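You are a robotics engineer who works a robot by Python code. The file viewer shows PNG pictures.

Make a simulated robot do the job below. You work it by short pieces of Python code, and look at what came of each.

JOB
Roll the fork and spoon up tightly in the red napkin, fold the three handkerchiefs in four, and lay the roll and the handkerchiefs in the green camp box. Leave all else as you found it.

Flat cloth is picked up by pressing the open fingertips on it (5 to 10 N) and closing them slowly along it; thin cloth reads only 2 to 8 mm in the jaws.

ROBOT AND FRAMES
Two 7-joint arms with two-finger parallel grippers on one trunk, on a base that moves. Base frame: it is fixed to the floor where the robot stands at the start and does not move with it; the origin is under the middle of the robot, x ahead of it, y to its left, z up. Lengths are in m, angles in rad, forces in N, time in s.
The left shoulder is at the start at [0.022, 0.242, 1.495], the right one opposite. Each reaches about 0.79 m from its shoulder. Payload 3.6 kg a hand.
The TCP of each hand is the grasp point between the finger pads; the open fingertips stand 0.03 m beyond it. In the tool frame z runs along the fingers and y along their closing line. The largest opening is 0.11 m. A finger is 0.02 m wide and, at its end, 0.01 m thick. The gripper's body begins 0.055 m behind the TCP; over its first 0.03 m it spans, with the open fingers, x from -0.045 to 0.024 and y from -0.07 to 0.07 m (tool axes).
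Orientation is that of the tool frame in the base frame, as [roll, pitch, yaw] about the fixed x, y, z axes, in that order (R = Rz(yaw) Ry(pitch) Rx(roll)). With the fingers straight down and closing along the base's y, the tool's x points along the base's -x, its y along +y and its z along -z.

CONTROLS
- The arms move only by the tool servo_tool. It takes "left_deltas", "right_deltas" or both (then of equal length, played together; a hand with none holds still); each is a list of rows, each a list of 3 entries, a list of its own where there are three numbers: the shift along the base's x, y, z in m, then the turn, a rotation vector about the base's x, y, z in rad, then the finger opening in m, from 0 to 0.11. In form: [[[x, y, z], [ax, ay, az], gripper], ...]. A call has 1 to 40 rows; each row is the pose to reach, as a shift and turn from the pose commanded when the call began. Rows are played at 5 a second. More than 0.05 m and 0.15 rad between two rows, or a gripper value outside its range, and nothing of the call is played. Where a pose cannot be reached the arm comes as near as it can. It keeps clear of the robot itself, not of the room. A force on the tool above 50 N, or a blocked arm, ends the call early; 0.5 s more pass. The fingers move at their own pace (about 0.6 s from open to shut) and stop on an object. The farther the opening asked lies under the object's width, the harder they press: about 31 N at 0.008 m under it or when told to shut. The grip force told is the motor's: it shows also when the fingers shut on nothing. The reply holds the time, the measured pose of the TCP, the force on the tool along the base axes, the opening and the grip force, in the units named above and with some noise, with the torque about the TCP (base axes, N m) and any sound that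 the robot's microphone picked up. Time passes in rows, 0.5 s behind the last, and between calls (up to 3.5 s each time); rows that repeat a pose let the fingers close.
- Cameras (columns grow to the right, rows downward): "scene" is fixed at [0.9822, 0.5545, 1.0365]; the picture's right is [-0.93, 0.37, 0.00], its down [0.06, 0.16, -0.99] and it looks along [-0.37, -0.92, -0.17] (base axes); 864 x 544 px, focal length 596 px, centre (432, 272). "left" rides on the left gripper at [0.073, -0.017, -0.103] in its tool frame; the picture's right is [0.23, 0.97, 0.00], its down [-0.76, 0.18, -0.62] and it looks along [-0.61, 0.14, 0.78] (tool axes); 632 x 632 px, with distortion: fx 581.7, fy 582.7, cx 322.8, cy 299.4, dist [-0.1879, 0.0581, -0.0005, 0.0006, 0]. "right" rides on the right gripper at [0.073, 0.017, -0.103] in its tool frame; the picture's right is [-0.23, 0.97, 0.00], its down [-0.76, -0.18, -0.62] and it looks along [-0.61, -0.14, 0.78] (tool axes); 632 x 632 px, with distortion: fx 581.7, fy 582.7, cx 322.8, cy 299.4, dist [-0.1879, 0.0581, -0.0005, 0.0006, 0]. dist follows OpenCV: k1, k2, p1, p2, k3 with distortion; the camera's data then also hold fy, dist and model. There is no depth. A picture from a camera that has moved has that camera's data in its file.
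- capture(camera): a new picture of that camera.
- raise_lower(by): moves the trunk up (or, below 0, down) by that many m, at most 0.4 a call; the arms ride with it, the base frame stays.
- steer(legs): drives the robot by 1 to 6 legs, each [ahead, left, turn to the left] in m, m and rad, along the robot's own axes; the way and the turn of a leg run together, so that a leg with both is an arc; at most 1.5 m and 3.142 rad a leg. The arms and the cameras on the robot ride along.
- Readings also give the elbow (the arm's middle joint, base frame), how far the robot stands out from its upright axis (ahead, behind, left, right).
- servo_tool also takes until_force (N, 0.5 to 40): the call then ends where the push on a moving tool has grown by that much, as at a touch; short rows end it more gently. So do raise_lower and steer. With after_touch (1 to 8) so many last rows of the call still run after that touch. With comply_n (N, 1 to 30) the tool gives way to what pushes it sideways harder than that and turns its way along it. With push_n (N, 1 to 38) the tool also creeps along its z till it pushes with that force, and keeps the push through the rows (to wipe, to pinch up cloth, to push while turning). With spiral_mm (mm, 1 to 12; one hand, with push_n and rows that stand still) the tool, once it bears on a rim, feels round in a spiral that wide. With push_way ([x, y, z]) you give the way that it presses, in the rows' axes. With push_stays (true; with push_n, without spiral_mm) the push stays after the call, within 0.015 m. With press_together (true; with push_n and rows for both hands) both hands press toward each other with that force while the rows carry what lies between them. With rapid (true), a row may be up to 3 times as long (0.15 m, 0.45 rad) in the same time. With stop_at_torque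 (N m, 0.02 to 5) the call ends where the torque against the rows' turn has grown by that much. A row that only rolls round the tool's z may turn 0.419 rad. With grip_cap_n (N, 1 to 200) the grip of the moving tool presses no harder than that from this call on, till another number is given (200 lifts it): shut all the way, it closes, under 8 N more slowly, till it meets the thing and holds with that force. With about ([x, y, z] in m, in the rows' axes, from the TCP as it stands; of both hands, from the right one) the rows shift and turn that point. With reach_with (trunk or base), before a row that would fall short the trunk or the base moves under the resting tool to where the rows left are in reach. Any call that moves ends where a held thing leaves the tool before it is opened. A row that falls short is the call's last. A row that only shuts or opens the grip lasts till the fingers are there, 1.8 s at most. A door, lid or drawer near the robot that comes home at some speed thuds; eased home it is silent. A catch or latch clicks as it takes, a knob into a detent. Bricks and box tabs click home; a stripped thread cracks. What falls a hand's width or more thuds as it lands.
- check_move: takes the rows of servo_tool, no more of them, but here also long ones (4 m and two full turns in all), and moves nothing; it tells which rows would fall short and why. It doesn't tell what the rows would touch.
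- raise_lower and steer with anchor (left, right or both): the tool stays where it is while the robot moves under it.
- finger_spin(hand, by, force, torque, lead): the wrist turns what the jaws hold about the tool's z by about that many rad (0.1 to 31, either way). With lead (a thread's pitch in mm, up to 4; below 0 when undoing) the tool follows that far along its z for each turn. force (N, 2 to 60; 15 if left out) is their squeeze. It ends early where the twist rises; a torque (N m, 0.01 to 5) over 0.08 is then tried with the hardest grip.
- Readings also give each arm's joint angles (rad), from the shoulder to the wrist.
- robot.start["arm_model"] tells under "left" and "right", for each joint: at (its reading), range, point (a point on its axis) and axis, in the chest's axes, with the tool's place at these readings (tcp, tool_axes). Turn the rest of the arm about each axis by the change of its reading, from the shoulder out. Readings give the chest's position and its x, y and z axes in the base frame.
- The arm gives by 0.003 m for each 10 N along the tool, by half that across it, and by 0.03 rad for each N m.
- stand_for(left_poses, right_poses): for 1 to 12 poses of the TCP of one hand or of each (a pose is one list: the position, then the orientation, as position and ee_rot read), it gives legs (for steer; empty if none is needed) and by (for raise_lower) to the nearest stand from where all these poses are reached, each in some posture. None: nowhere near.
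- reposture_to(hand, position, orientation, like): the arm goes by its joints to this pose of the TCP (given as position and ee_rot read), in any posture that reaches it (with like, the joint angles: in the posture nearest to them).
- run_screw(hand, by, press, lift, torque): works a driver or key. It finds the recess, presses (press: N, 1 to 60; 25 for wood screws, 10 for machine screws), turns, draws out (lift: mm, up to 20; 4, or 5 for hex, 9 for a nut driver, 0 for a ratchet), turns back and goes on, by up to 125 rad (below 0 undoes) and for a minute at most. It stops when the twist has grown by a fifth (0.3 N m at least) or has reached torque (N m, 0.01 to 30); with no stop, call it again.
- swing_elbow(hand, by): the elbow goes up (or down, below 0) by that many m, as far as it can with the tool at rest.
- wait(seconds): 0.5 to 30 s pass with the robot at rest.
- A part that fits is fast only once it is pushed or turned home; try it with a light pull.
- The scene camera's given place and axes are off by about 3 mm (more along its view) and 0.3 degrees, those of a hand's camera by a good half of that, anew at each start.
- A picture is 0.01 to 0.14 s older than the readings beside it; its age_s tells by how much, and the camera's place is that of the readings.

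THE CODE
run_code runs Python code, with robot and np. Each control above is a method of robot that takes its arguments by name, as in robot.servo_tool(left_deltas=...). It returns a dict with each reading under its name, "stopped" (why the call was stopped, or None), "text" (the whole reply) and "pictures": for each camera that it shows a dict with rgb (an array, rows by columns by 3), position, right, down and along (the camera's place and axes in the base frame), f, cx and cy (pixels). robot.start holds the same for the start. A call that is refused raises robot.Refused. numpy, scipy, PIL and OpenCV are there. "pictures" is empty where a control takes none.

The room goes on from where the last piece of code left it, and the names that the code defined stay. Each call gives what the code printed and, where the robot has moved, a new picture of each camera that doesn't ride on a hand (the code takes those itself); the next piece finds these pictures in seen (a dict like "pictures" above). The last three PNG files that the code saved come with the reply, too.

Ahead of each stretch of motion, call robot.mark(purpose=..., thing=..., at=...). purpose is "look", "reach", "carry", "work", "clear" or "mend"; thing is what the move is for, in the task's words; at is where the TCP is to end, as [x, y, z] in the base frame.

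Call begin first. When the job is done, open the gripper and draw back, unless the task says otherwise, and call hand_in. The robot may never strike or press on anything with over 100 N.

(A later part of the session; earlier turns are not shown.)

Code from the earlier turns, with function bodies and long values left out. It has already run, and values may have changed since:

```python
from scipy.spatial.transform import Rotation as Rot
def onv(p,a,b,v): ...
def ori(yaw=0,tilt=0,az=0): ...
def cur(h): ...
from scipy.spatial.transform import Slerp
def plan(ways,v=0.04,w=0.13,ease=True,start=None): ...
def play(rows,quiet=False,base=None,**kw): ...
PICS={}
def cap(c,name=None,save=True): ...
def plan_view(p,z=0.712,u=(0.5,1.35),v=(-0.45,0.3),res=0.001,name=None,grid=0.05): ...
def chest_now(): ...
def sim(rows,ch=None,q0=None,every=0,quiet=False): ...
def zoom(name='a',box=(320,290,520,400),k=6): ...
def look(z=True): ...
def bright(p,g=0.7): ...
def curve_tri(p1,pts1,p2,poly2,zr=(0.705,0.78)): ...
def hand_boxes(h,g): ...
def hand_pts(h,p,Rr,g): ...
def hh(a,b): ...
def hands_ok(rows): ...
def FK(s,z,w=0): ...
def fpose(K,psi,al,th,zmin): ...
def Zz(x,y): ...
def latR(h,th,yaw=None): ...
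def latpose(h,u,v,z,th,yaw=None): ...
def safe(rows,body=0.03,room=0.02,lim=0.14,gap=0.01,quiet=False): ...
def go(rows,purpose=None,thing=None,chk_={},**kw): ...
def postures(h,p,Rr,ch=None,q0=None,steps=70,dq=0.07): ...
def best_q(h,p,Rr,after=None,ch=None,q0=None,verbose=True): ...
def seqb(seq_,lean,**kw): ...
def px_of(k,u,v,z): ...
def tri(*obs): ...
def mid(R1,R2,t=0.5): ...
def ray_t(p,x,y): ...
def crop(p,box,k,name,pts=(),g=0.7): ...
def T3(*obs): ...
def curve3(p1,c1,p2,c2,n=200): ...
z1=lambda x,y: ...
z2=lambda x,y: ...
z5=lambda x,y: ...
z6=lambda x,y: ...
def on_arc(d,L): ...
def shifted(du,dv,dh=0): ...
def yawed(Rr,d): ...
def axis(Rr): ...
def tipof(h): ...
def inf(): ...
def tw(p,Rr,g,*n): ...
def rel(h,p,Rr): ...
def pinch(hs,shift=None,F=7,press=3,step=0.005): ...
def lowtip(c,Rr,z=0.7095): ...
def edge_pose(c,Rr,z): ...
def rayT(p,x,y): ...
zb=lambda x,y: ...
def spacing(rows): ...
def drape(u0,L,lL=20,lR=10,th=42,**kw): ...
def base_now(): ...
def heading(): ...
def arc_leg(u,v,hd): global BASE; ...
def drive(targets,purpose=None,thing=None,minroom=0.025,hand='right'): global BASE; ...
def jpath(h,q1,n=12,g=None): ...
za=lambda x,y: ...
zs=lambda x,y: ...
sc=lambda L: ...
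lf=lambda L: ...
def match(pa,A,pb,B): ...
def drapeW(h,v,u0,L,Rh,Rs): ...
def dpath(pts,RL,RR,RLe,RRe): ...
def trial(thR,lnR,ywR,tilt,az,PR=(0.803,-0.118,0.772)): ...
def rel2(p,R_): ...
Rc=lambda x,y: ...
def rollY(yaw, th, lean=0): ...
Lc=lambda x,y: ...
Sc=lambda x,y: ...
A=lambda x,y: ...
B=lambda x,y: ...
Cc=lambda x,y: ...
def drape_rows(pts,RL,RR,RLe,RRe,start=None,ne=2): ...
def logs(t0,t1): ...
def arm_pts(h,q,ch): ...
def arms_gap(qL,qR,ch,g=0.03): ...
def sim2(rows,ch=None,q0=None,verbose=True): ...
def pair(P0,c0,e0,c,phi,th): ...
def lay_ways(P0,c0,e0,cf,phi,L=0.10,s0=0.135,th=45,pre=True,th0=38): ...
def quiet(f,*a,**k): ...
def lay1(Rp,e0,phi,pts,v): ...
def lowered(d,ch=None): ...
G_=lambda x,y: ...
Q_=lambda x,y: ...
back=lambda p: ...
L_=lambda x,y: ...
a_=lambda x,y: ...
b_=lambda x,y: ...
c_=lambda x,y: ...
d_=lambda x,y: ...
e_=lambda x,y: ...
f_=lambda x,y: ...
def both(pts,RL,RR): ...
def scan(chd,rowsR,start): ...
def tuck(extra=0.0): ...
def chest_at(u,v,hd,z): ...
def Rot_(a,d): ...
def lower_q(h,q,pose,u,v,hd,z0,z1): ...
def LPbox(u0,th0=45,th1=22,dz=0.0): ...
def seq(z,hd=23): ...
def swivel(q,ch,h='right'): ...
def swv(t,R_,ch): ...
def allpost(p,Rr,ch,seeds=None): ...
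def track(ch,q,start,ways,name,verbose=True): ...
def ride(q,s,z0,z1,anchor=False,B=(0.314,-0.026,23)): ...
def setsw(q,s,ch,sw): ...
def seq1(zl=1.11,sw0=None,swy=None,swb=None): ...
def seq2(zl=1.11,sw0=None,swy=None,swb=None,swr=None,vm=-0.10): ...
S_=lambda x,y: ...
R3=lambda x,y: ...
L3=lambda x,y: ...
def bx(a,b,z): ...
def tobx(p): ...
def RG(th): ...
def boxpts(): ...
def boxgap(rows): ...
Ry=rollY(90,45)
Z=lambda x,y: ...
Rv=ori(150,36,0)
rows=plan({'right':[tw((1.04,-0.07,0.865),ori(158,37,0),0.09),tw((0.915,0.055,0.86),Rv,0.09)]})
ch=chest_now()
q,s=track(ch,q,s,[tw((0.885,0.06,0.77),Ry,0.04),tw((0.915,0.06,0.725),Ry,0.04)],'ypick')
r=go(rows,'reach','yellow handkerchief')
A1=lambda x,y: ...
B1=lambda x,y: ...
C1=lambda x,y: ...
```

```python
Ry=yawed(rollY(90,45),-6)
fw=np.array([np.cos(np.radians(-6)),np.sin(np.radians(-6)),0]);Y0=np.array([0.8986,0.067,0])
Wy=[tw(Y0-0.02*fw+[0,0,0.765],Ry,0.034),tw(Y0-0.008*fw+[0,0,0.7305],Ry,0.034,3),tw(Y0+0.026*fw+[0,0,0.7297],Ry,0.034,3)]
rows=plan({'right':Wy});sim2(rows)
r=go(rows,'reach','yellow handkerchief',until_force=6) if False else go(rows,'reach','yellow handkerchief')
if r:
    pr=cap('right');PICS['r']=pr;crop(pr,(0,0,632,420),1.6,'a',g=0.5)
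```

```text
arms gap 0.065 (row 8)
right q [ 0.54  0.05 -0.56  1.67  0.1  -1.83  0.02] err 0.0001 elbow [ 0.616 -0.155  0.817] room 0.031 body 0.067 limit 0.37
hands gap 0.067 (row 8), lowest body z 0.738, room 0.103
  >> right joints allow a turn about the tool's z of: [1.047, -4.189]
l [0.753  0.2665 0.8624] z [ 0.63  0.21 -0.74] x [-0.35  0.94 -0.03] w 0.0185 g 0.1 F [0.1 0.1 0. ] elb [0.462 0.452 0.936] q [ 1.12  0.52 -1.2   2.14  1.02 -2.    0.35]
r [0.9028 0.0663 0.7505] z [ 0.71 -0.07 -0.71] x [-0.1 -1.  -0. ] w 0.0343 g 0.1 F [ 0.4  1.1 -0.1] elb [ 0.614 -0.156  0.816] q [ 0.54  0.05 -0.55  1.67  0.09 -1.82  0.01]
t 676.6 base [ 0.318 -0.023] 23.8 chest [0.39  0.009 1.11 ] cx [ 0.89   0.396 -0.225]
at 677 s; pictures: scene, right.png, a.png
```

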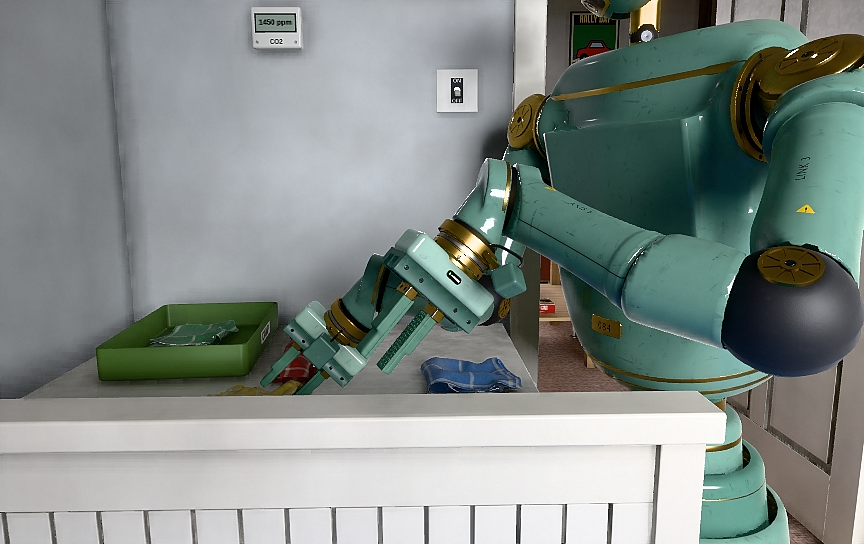

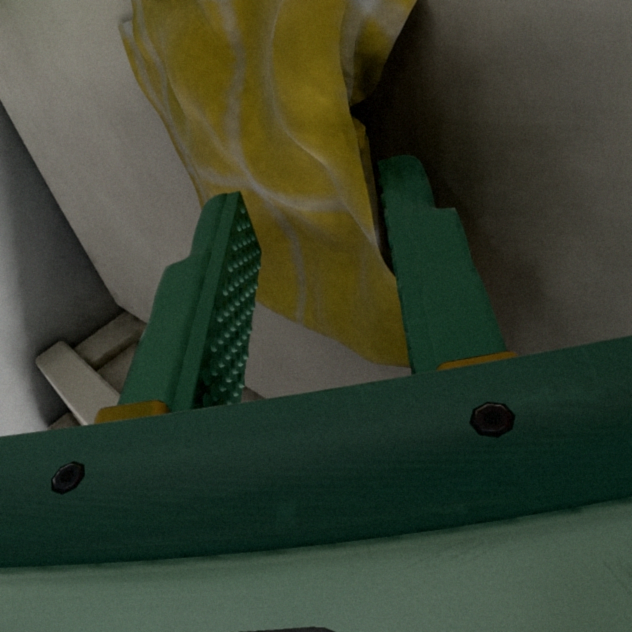

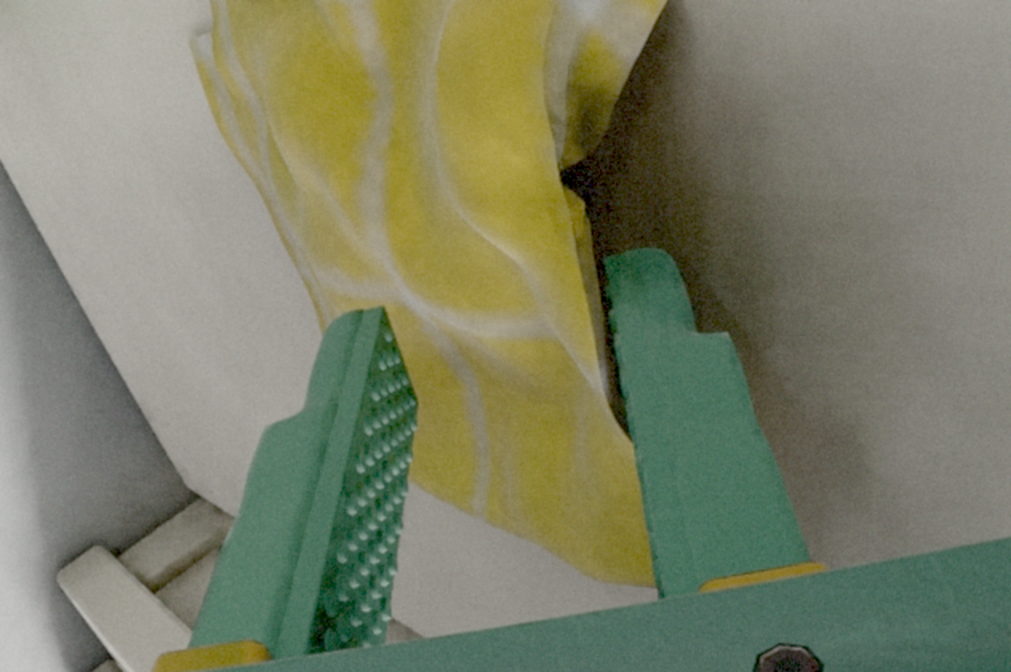

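```python
print(onv(pr,365,212,0.067),tipof('right'))
p,R_=cur('right');M=R_.as_matrix();dn=M[:,1]*(-1 if M[2,1]>0 else 1)
rows={'right':[(p+0.003*dn+0.002*fw,R_,0.022),(p+0.006*dn+0.003*fw,R_,0.010),(p+0.006*dn+0.003*fw,R_,0.0)]}
r=go(rows,'reach','yellow handkerchief')
pr=cap('right');PICS['r']=pr;crop(pr,(100,0,532,380),2.2,'a',g=0.5)
```

```text
[0.916 0.067 0.724] [0.92393374 0.06424711 0.72933366]
right q [ 0.53  0.05 -0.56  1.67  0.09 -1.81  0.02] err 0.0000 elbow [ 0.613 -0.157  0.816] room 0.039 body 0.089 limit 0.45
hands gap 0.082 (row 0), lowest body z 0.733, room 0.107
  >> right joints allow a turn about the tool's z of: [1.047, -4.189]
l [0.753  0.2665 0.8624] z [ 0.63  0.21 -0.74] x [-0.35  0.94 -0.03] w 0.0185 g 0.0 F [-0.1  0.2  0. ] elb [0.462 0.452 0.936] q [ 1.12  0.52 -1.2   2.14  1.02 -2.    0.35]
r [0.9018 0.0662 0.7461] z [ 0.71 -0.07 -0.71] x [-0.1 -1.  -0. ] w 0.0026 g 31.1 F [0.4 1.1 0.1] elb [ 0.613 -0.157  0.816] q [ 0.53  0.05 -0.56  1.67  0.09 -1.81  0.02]
t 677.6 base [ 0.318 -0.023] 23.8 chest [0.39  0.009 1.11 ] cx [ 0.89   0.396 -0.225]
at 678 s; pictures: scene, right.png, a.png
```

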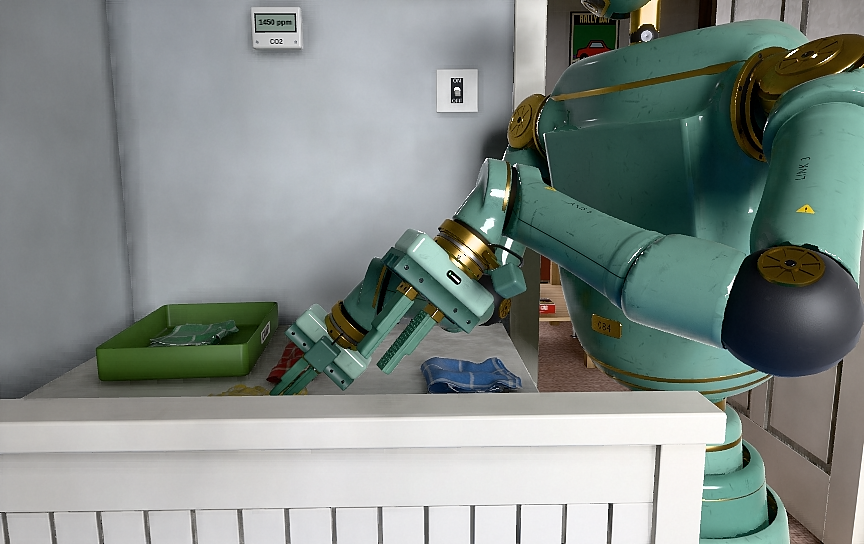

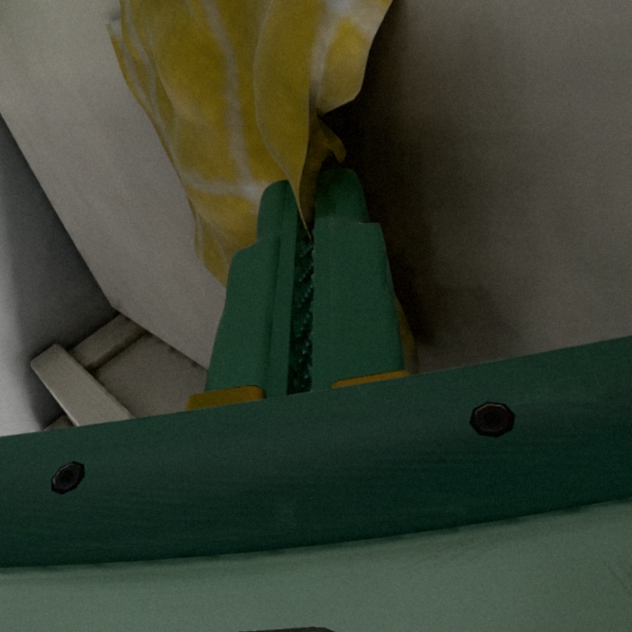

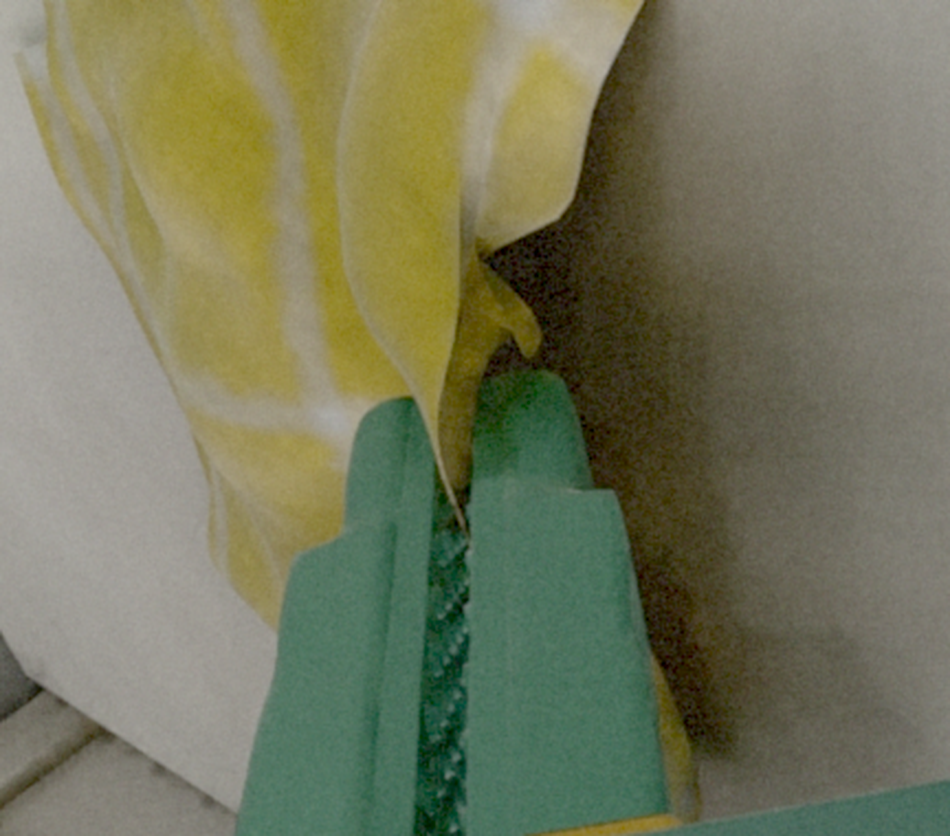

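```python
t=tipof('right')
Wl=[tw(t+[0.012,-0.001,0.045],Ry,0,3),tw(t+[0.05,-0.006,0.105],Ry,0,3),tw(t+[0.095,-0.025,0.165],yawed(Ry,2),0,3)]
rows=plan({'right':Wl});sim2(rows)
r=go(rows,'carry','yellow handkerchief')
```

```text
arms gap 0.085 (row 0)
right q [ 0.87 -0.01 -0.27  1.69  0.36 -2.1  -0.26] err 0.0000 elbow [ 0.693 -0.11   0.874] room 0.040 body 0.087 limit 0.38
hands gap 0.080 (row 1), lowest body z 0.747, room 0.108
  >> right joints allow a turn about the tool's z of: [1.745, -3.491]
l [0.7531 0.2665 0.8623] z [ 0.63  0.21 -0.74] x [-0.35  0.94 -0.03] w 0.0185 g 0.0 F [-0.1  0.1  0.2] elb [0.463 0.452 0.936] q [ 1.12  0.52 -1.2   2.15  1.02 -2.    0.35]
r [0.997  0.0414 0.9114] z [ 0.71 -0.05 -0.71] x [-0.07 -1.    0.  ] w 0.0026 g 30.7 F [ 0.5  1.2 -0.2] elb [ 0.693 -0.108  0.874] q [ 0.87 -0.01 -0.27  1.69  0.35 -2.1  -0.26]
t 679.9 base [ 0.318 -0.023] 23.8 chest [0.39  0.009 1.11 ] cx [ 0.89   0.396 -0.226]
at 680 s; pictures: scene
```

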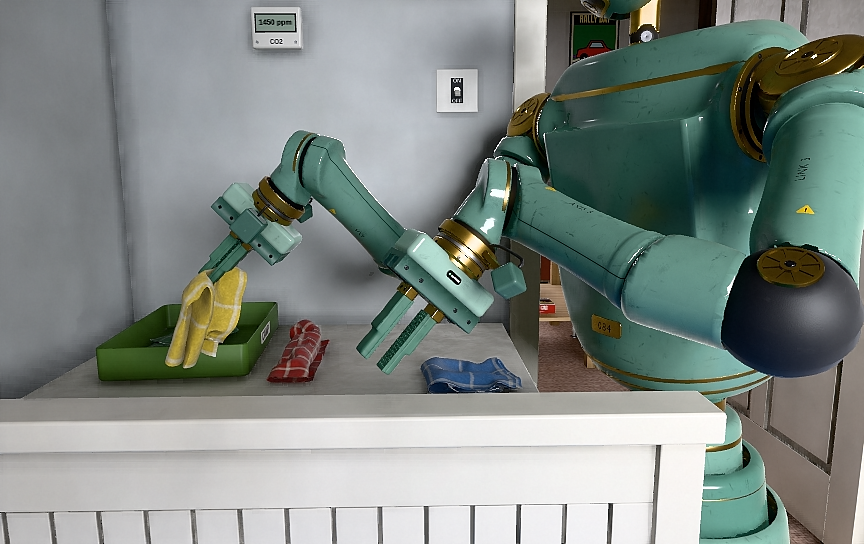

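```python
look(False);zoom('a',(120,220,320,410),5)
```

```text
at 681 s; pictures: l.png, r.png, a.png
```

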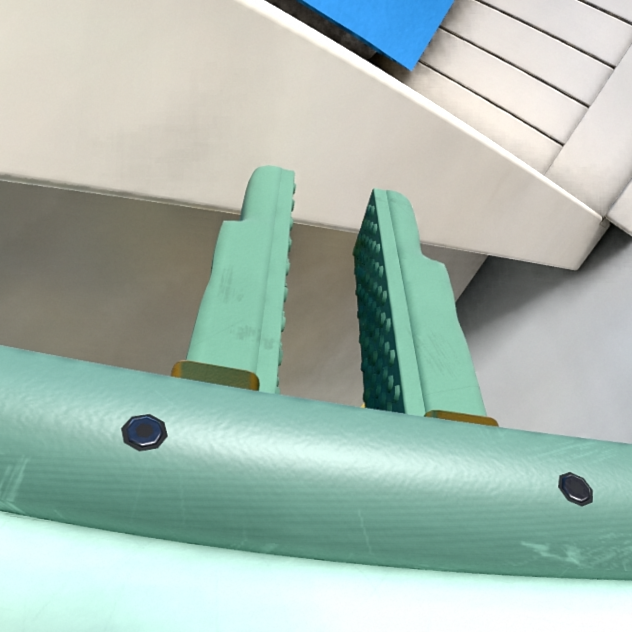

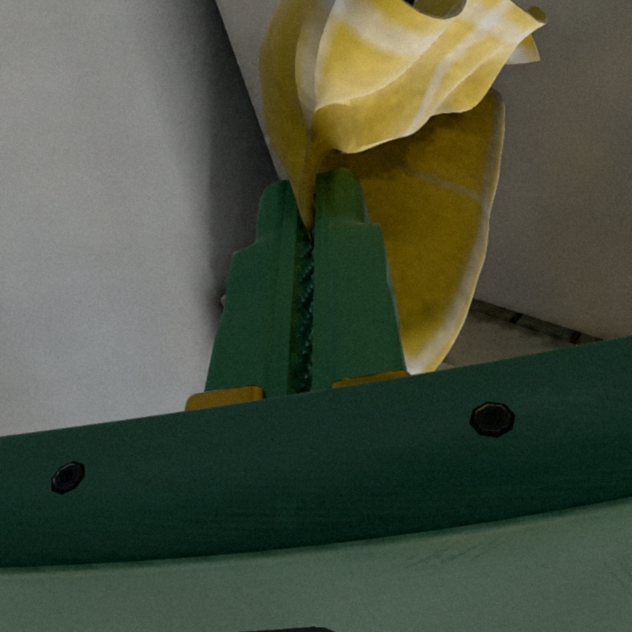

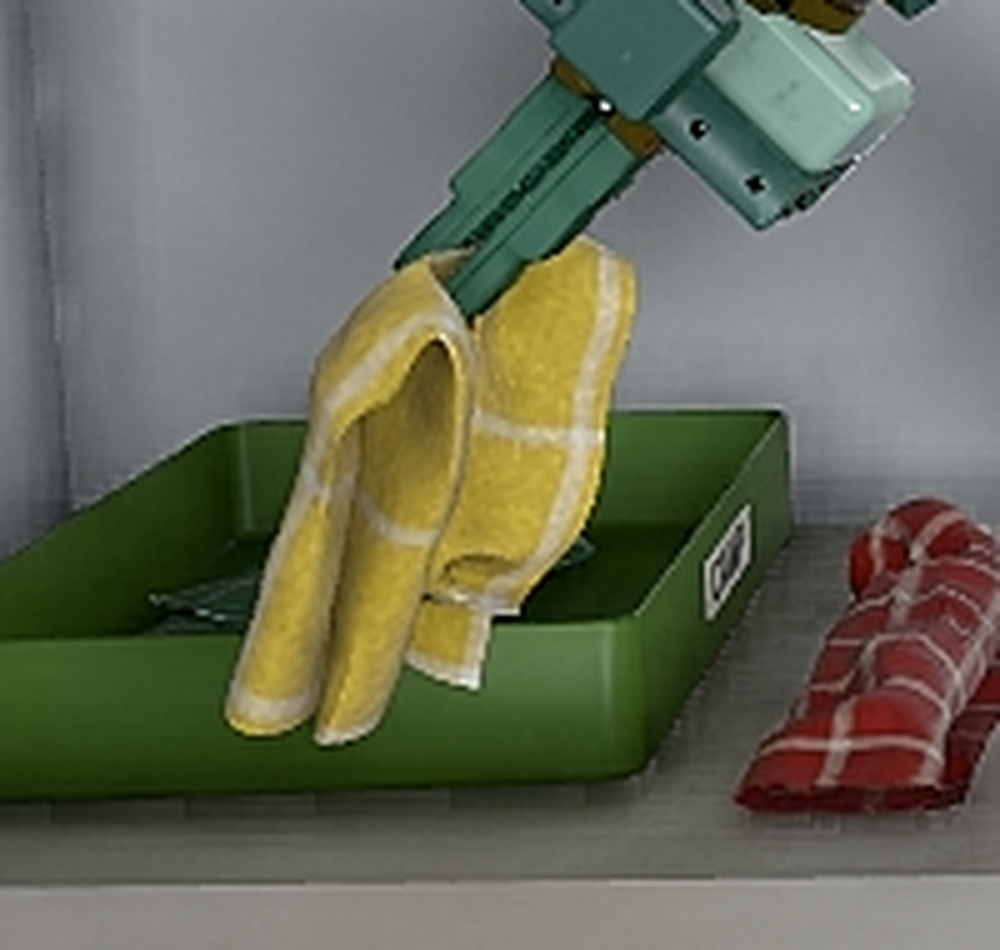

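```python
sz=PICS['sz'];pr=PICS['r'];Z=lambda x,y:(sz,120+x/5,220+y/5);t=tipof('right');print(t)
print('L4',T3(Z(518,613),(pr,546,22)));print('L3',T3(Z(478,688),(pr,539,62)))
for p in [(228,722),(290,733),(330,742),(440,335)]: print(p,(onv(*Z(*p),0.095)-t).round(3))
print((onv(*Z(630,265),-0.015)-t).round(3))
crop(pr,(230,0,580,380),2.6,'a',g=0.6)
```

```text
[1.0182256  0.03983589 0.89021215]
L4 (array([1.0073, 0.024 , 0.7891]), [0.001, 0.001])
L3 (array([1.017 , 0.0416, 0.774 ]), [0.0019, 0.0019])
(228, 722) [ 0.045  0.055 -0.108]
(290, 733) [ 0.029  0.055 -0.111]
(330, 742) [ 0.018  0.055 -0.114]
(440, 335) [-0.018  0.055 -0.004]
[-0.036 -0.055 -0.004]
at 681 s; pictures: a.png
```

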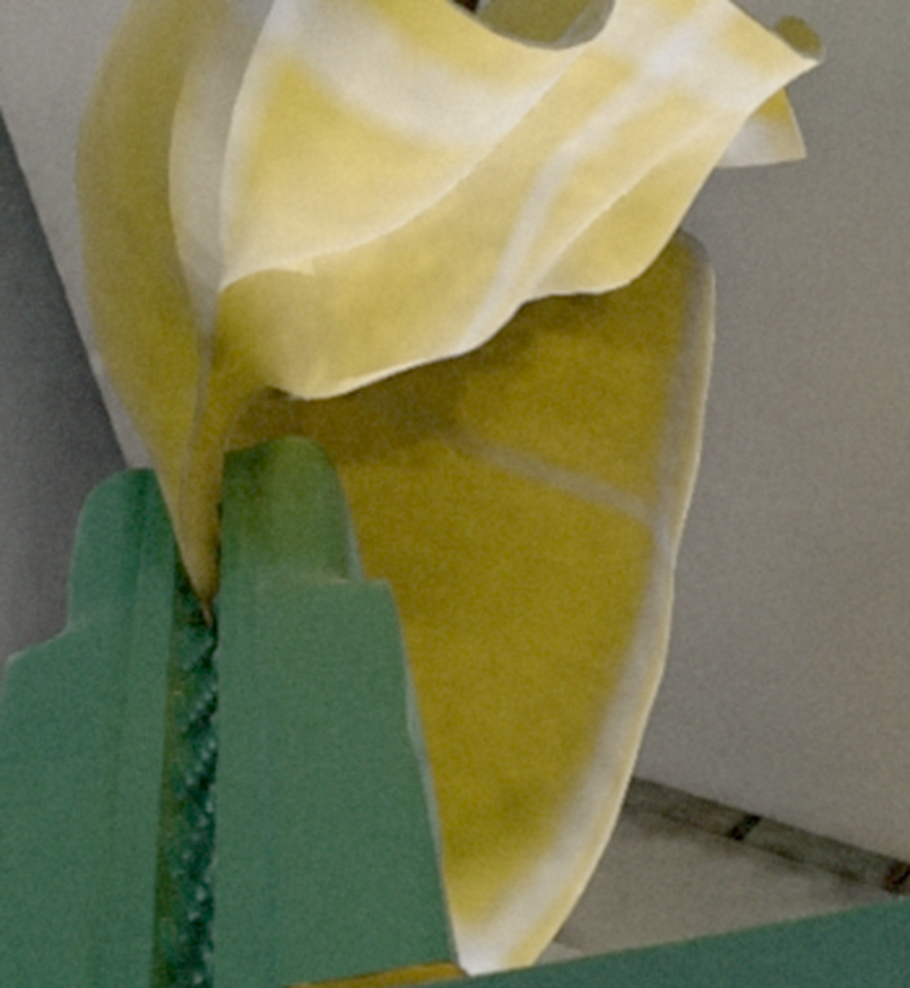

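```python
RY=lambda th:yawed(rollY(90,th),4)
LB=[(0.02,0.095,0.897,45,4),(0.056,0.079,0.875,45,3),(0.062,0.078,0.845,45,2),(0.069,0.078,0.828,45,2),(0.035,0.078,0.817,45,3),(0.0,0.078,0.79,46,3),(-0.022,0.078,0.764,47,3),(-0.03,0.078,0.754,47,2)]
W=[tw(bx(a,b,z),RY(th),0,n) for a,b,z,th,n in LB]
rows=plan({'right':W});boxgap(rows)
r=go(rows,'carry','yellow handkerchief')
if r: print(r['stopped'])
look(False);zoom('a',(100,270,300,390),5)
```

```text
box gap 0.018 row 23 of 24
right q [ 0.58  0.46 -0.1   1.52  0.5  -1.28 -0.76] err 0.0002 elbow [ 0.675 -0.278  0.853] room 0.070 body 0.129 limit 0.49
hands gap 0.220 (row 0), lowest body z 0.759, room 0.140
  >> right joints allow a turn about the tool's z of: [5.061, -2.967]
l [0.753  0.2664 0.8624] z [ 0.63  0.21 -0.74] x [-0.35  0.94 -0.03] w 0.0185 g 0.0 F [0.1 0.1 0.2] elb [0.462 0.451 0.937] q [ 1.12  0.52 -1.21  2.14  1.02 -2.    0.35]
r [ 1.0711 -0.1468  0.7736] z [ 0.73  0.05 -0.68] x [ 0.07 -1.    0.  ] w 0.0026 g 31.0 F [0.3 1.2 0.1] elb [ 0.676 -0.282  0.855] q [ 0.58  0.48 -0.12  1.52  0.5  -1.28 -0.74]
t 686.6 base [ 0.318 -0.023] 23.8 chest [0.39  0.009 1.111] cx [ 0.891  0.396 -0.225]
None
at 687 s; pictures: scene, l.png, r.png, a.png
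```

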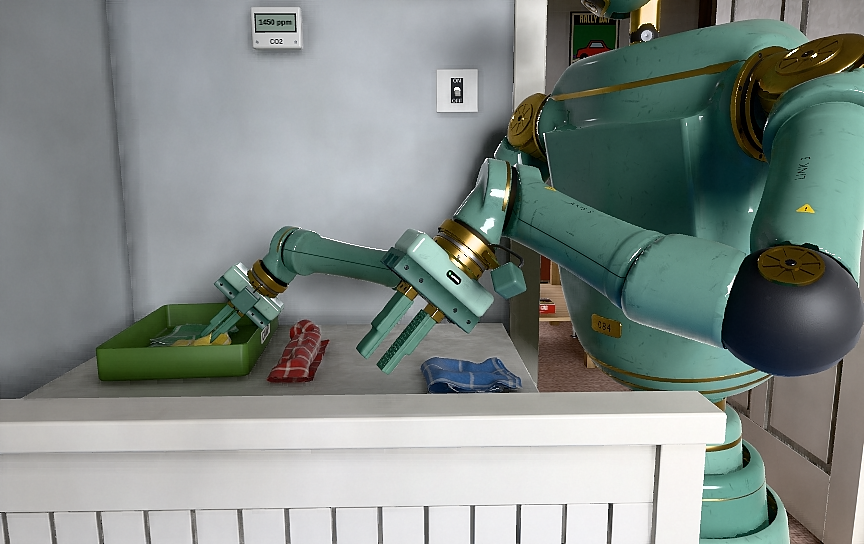

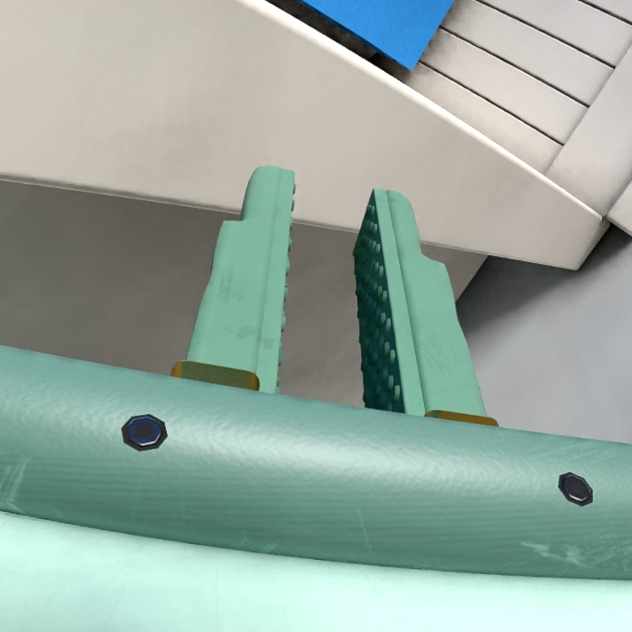

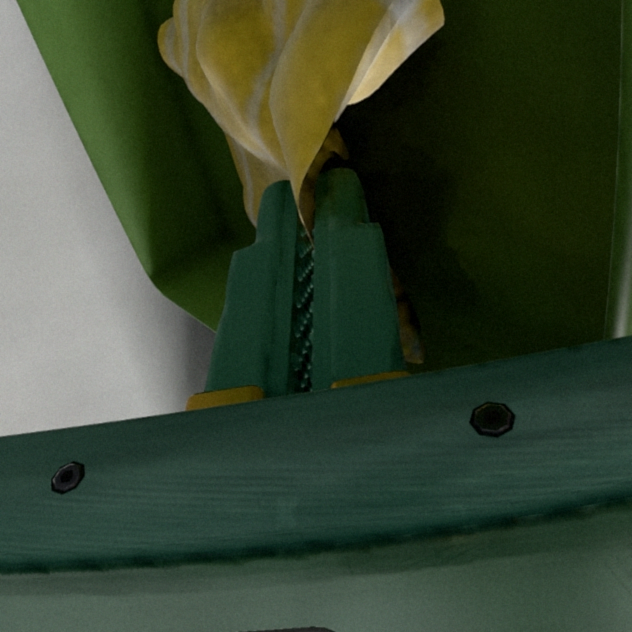

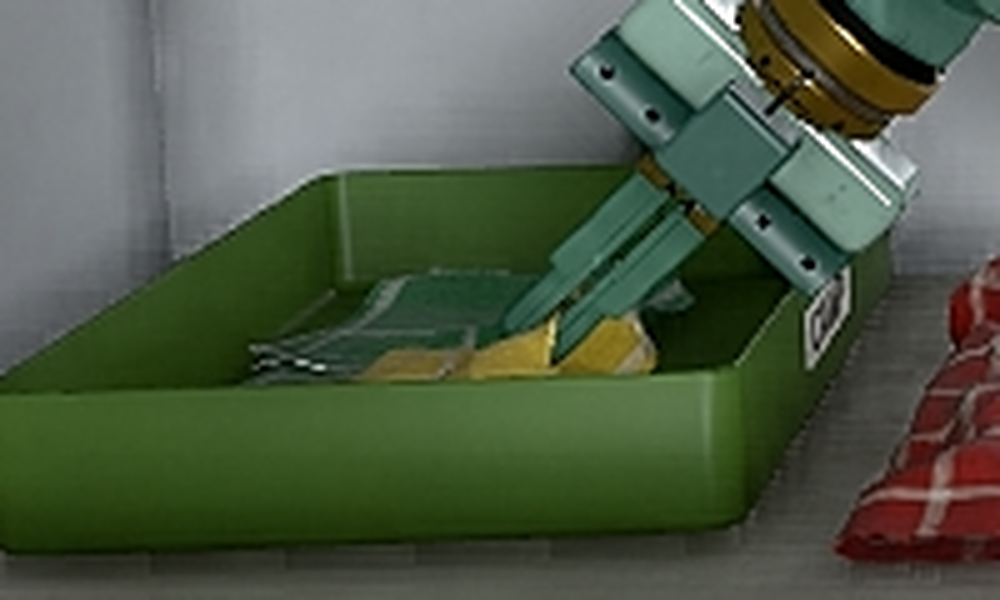

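```python
p,R_=cur('right');ax_=axis(R_)
Rv=ori(150,27,0)
Wr=[(p+np.array([0,0,0.003])-0.004*ax_,R_,0.018,2),(p+np.array([0,0,0.005])-0.035*ax_,R_,0.024,3),tw((1.105,-0.145,0.825),Slerp([0,1],Rot.concatenate([R_,Rv]))(0.25),0.06,2),tw((1.135,-0.15,0.85),Rv,0.1,3)]
rows=plan({'right':Wr},w=0.14);boxgap(rows)
r=go(rows,'clear','yellow handkerchief')
if r:
    print(r['stopped']);pr=cap('right');PICS['r']=pr;PICS['yb_r']=pr
    plan_view(pr,0.716,(1.0,1.28),(-0.3,-0.02),0.0003,'b')
    zoom('a',(110,295,280,365),6)
```

```text
box gap 0.020 row 0 of 13
right q [ 1.14  0.58 -0.37  1.15  1.06 -1.82 -1.61] err 0.0001 elbow [ 0.78  -0.259  0.965] room 0.057 body 0.171 limit 0.81
hands gap 0.355 (row 4), lowest body z 0.760, room 0.150
  >> right joints allow a turn about the tool's z of: [5.76, -1.396]
l [0.7532 0.2665 0.8623] z [ 0.63  0.21 -0.74] x [-0.35  0.94 -0.03] w 0.0185 g 0.1 F [0.2 0.2 0.3] elb [0.464 0.451 0.936] q [ 1.12  0.52 -1.2   2.14  1.02 -2.    0.35]
r [ 1.1213 -0.1501  0.877 ] z [ 0.45 -0.   -0.89] x [ 0.77 -0.5   0.39] w 0.0996 g 0.0 F [-0.   0.6  0.1] elb [ 0.78  -0.258  0.964] q [ 1.14  0.57 -0.35  1.15  1.06 -1.84 -1.61]
t 689.6 base [ 0.318 -0.023] 23.8 chest [0.39  0.009 1.11 ] cx [ 0.89   0.396 -0.225]
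None
at 690 s; pictures: scene, right.png, b.png, a.png
```

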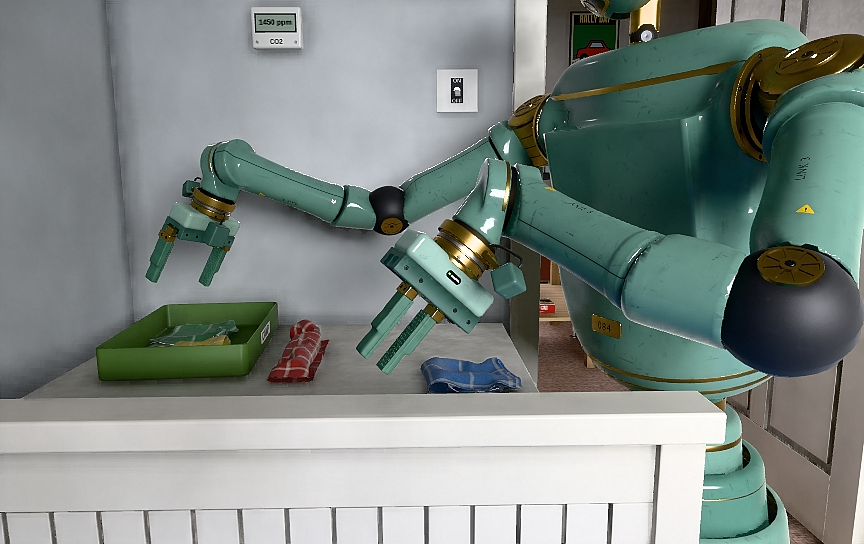

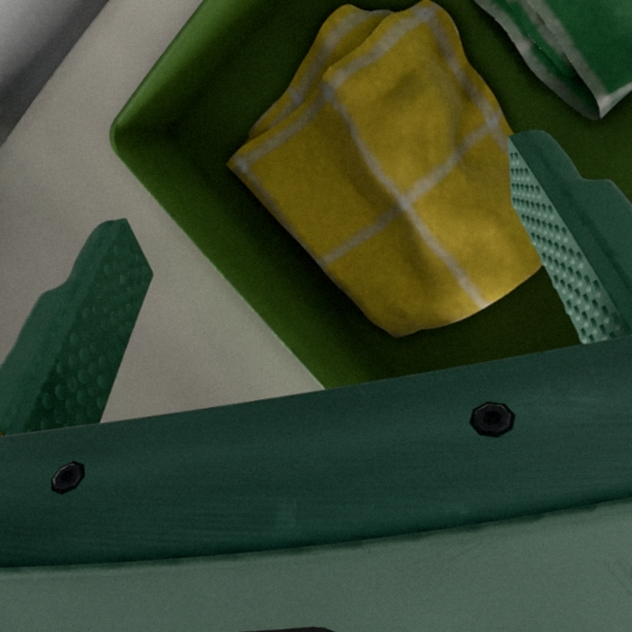

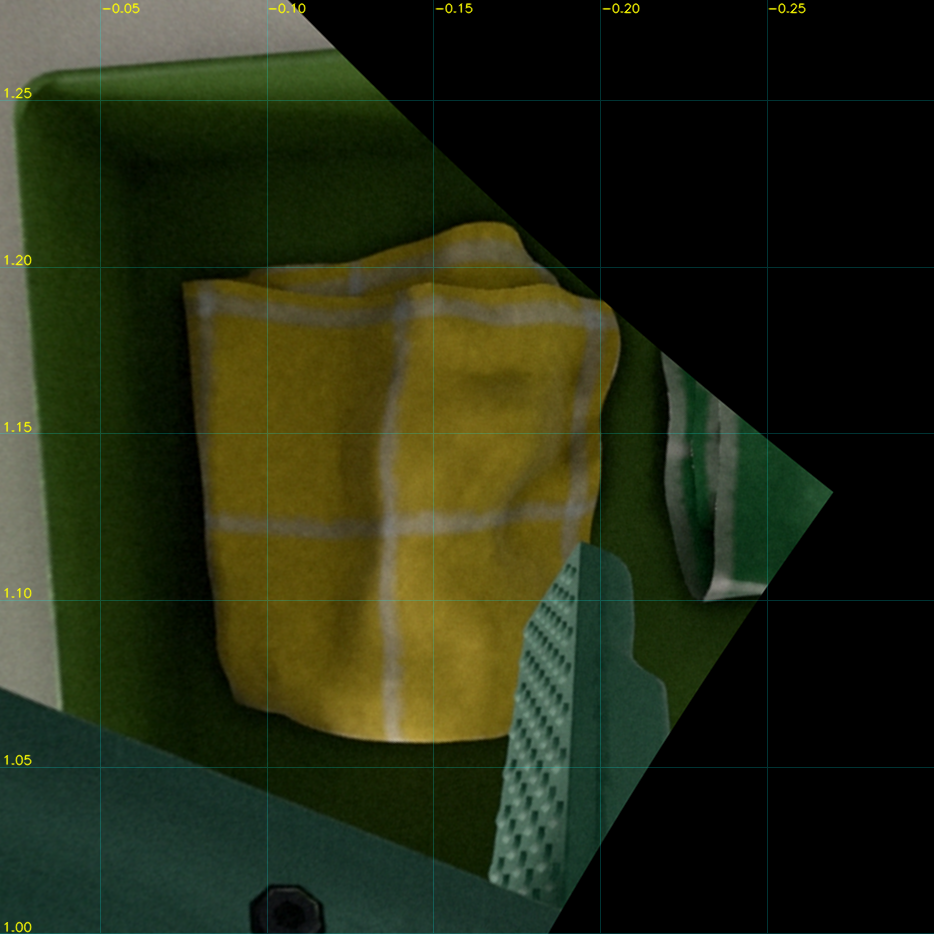

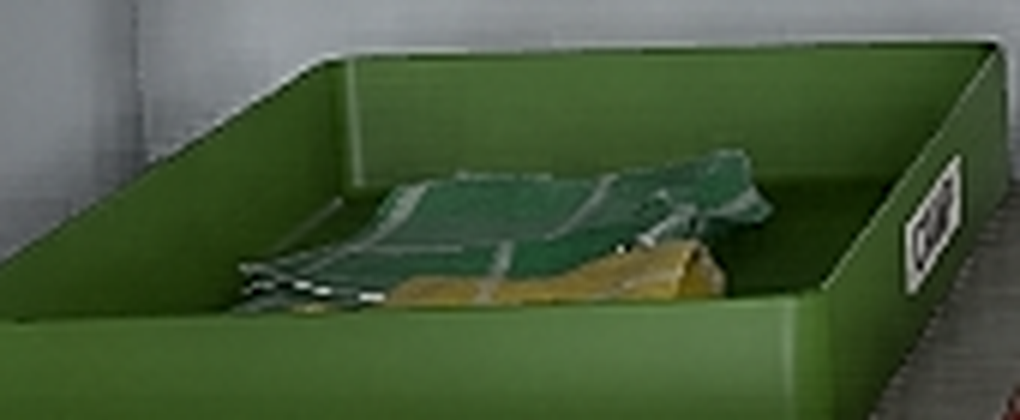

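```python
crop(PICS['gh_s'],(410,345,535,400),8,'a',g=0.7)
plan_view(PICS['blue_l'],0.716,(0.53,0.8),(-0.2,0.1),0.0003,'b')
plan_view(PICS['blue_r'],0.716,(0.53,0.8),(-0.2,0.1),0.0003,'c')
```

```text
at 690 s; pictures: a.png, b.png, c.png
```

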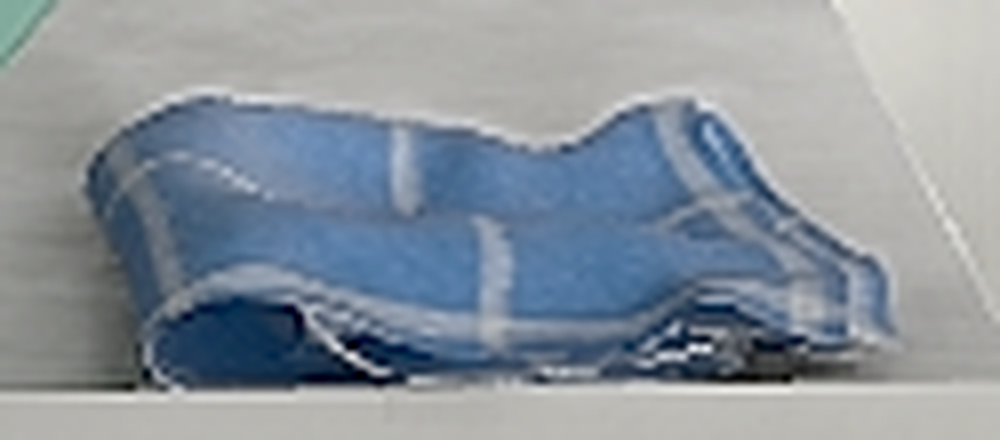

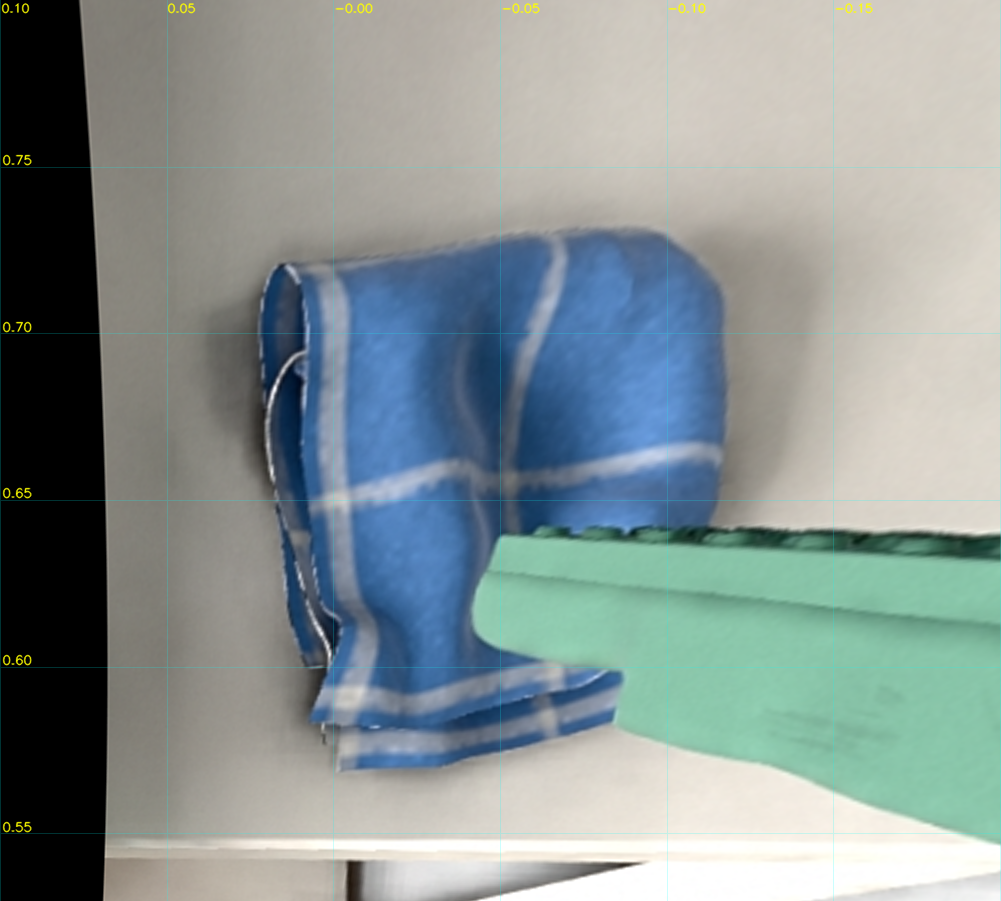

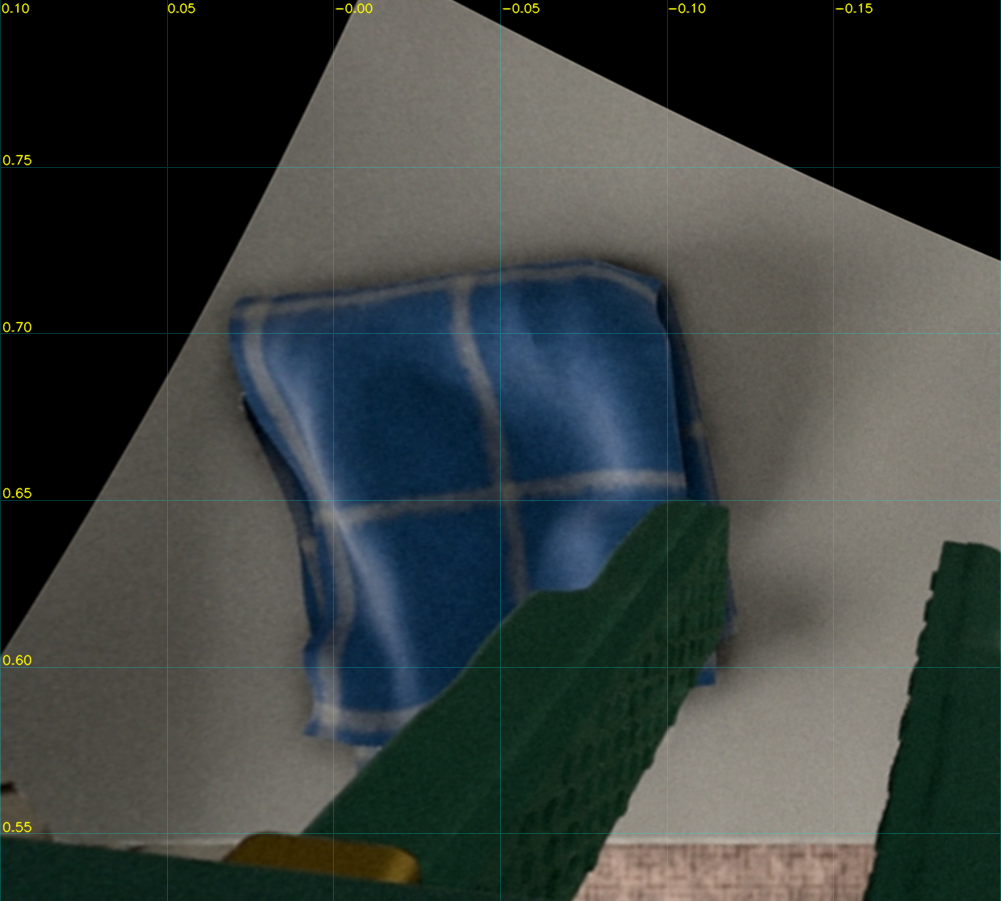

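```python
Ra=ori(180,32,0);Rb_=ori(180,33,0)
Pa=edge_pose((1.118,-0.139),Ra,0.7185);Pb=Pa+[0.022,0.002,0]
rowsA=plan({'right':[(Pa+[0,0,0.045],Ra,0.05,4),(Pa,Ra,0.05,3)]})
rowsB=plan({'right':[(Pb,Ra,0.05,5)]},start={'right':(Pa,Ra)})
allr={'right':rowsA['right']+rowsB['right']}
boxgap(allr)
if safe(allr):
    r=go(rowsA,'carry','yellow handkerchief')
    if r and not r['stopped']:
        p,R_=cur('right')
        rows={'right':[(p,R_,0.05)]*4+[(p+(Pb-Pa)*k/5,R_,0.05) for k in range(1,6)]}
        r=play(rows,push_n=4,push_way=[0,0,-1]);print(r['stopped'],r['right_torque'])
        pr=cap('right');PICS['r']=pr
        plan_view(pr,0.716,(1.05,1.28),(-0.27,-0.03),0.0003,'b')
```

```text
box gap 0.014 row 8 of 13
right q [ 1.05  0.53 -0.56  0.91  0.82 -1.25 -2.26] err 0.0002 elbow [ 0.766 -0.248  0.937] room 0.070 body 0.197 limit 0.74
hands gap 0.381 (row 7), lowest body z 0.774, room 0.169
right q [ 0.96  0.59 -0.54  1.08  0.84 -1.33 -2.16] err 0.0000 elbow [ 0.752 -0.27   0.923] room 0.070 body 0.200 limit 0.84
hands gap 0.381 (row 7), lowest body z 0.774, room 0.180
  >> right joints allow a turn about the tool's z of: [6.283, -0.873]
l [0.7531 0.2664 0.8625] z [ 0.63  0.21 -0.74] x [-0.35  0.94 -0.03] w 0.0185 g 0.0 F [0.  0.2 0.1] elb [0.464 0.451 0.936] q [ 1.12  0.52 -1.2   2.14  1.02 -2.    0.35]
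r [ 1.1101 -0.1389  0.7486] z [ 0.53  0.   -0.85] x [ 0.85 -0.    0.53] w 0.0505 g 0.0 F [0.2 0.7 0.3] elb [ 0.752 -0.272  0.924] q [ 0.96  0.59 -0.55  1.09  0.84 -1.32 -2.16]
t 691.7 base [ 0.318 -0.023] 23.8 chest [0.39  0.009 1.11 ] cx [ 0.89   0.396 -0.225]
  >> right joints allow a turn about the tool's z of: [6.283, -0.873]
l [0.7527 0.2664 0.8626] z [ 0.64  0.21 -0.74] x [-0.35  0.94 -0.03] w 0.0185 g 0.1 F [-0.1  0.2  0.2] elb [0.463 0.45  0.936] q [ 1.12  0.52 -1.2   2.14  1.02 -2.    0.35]
r [ 1.1325 -0.1372  0.7452] z [ 0.53  0.   -0.85] x [ 0.85 -0.    0.53] w 0.0505 g 0.3 F [-0.7  0.4  4. ] elb [ 0.765 -0.248  0.936] q [ 1.05  0.53 -0.58  0.9   0.82 -1.23 -2.26]
t 694.0 base [ 0.318 -0.023] 23.8 chest [0.39  0.009 1.11 ] cx [ 0.891  0.396 -0.225]
None [-0.14, 0.09, -0.07]
at 694 s; pictures: scene, right.png, b.png
```

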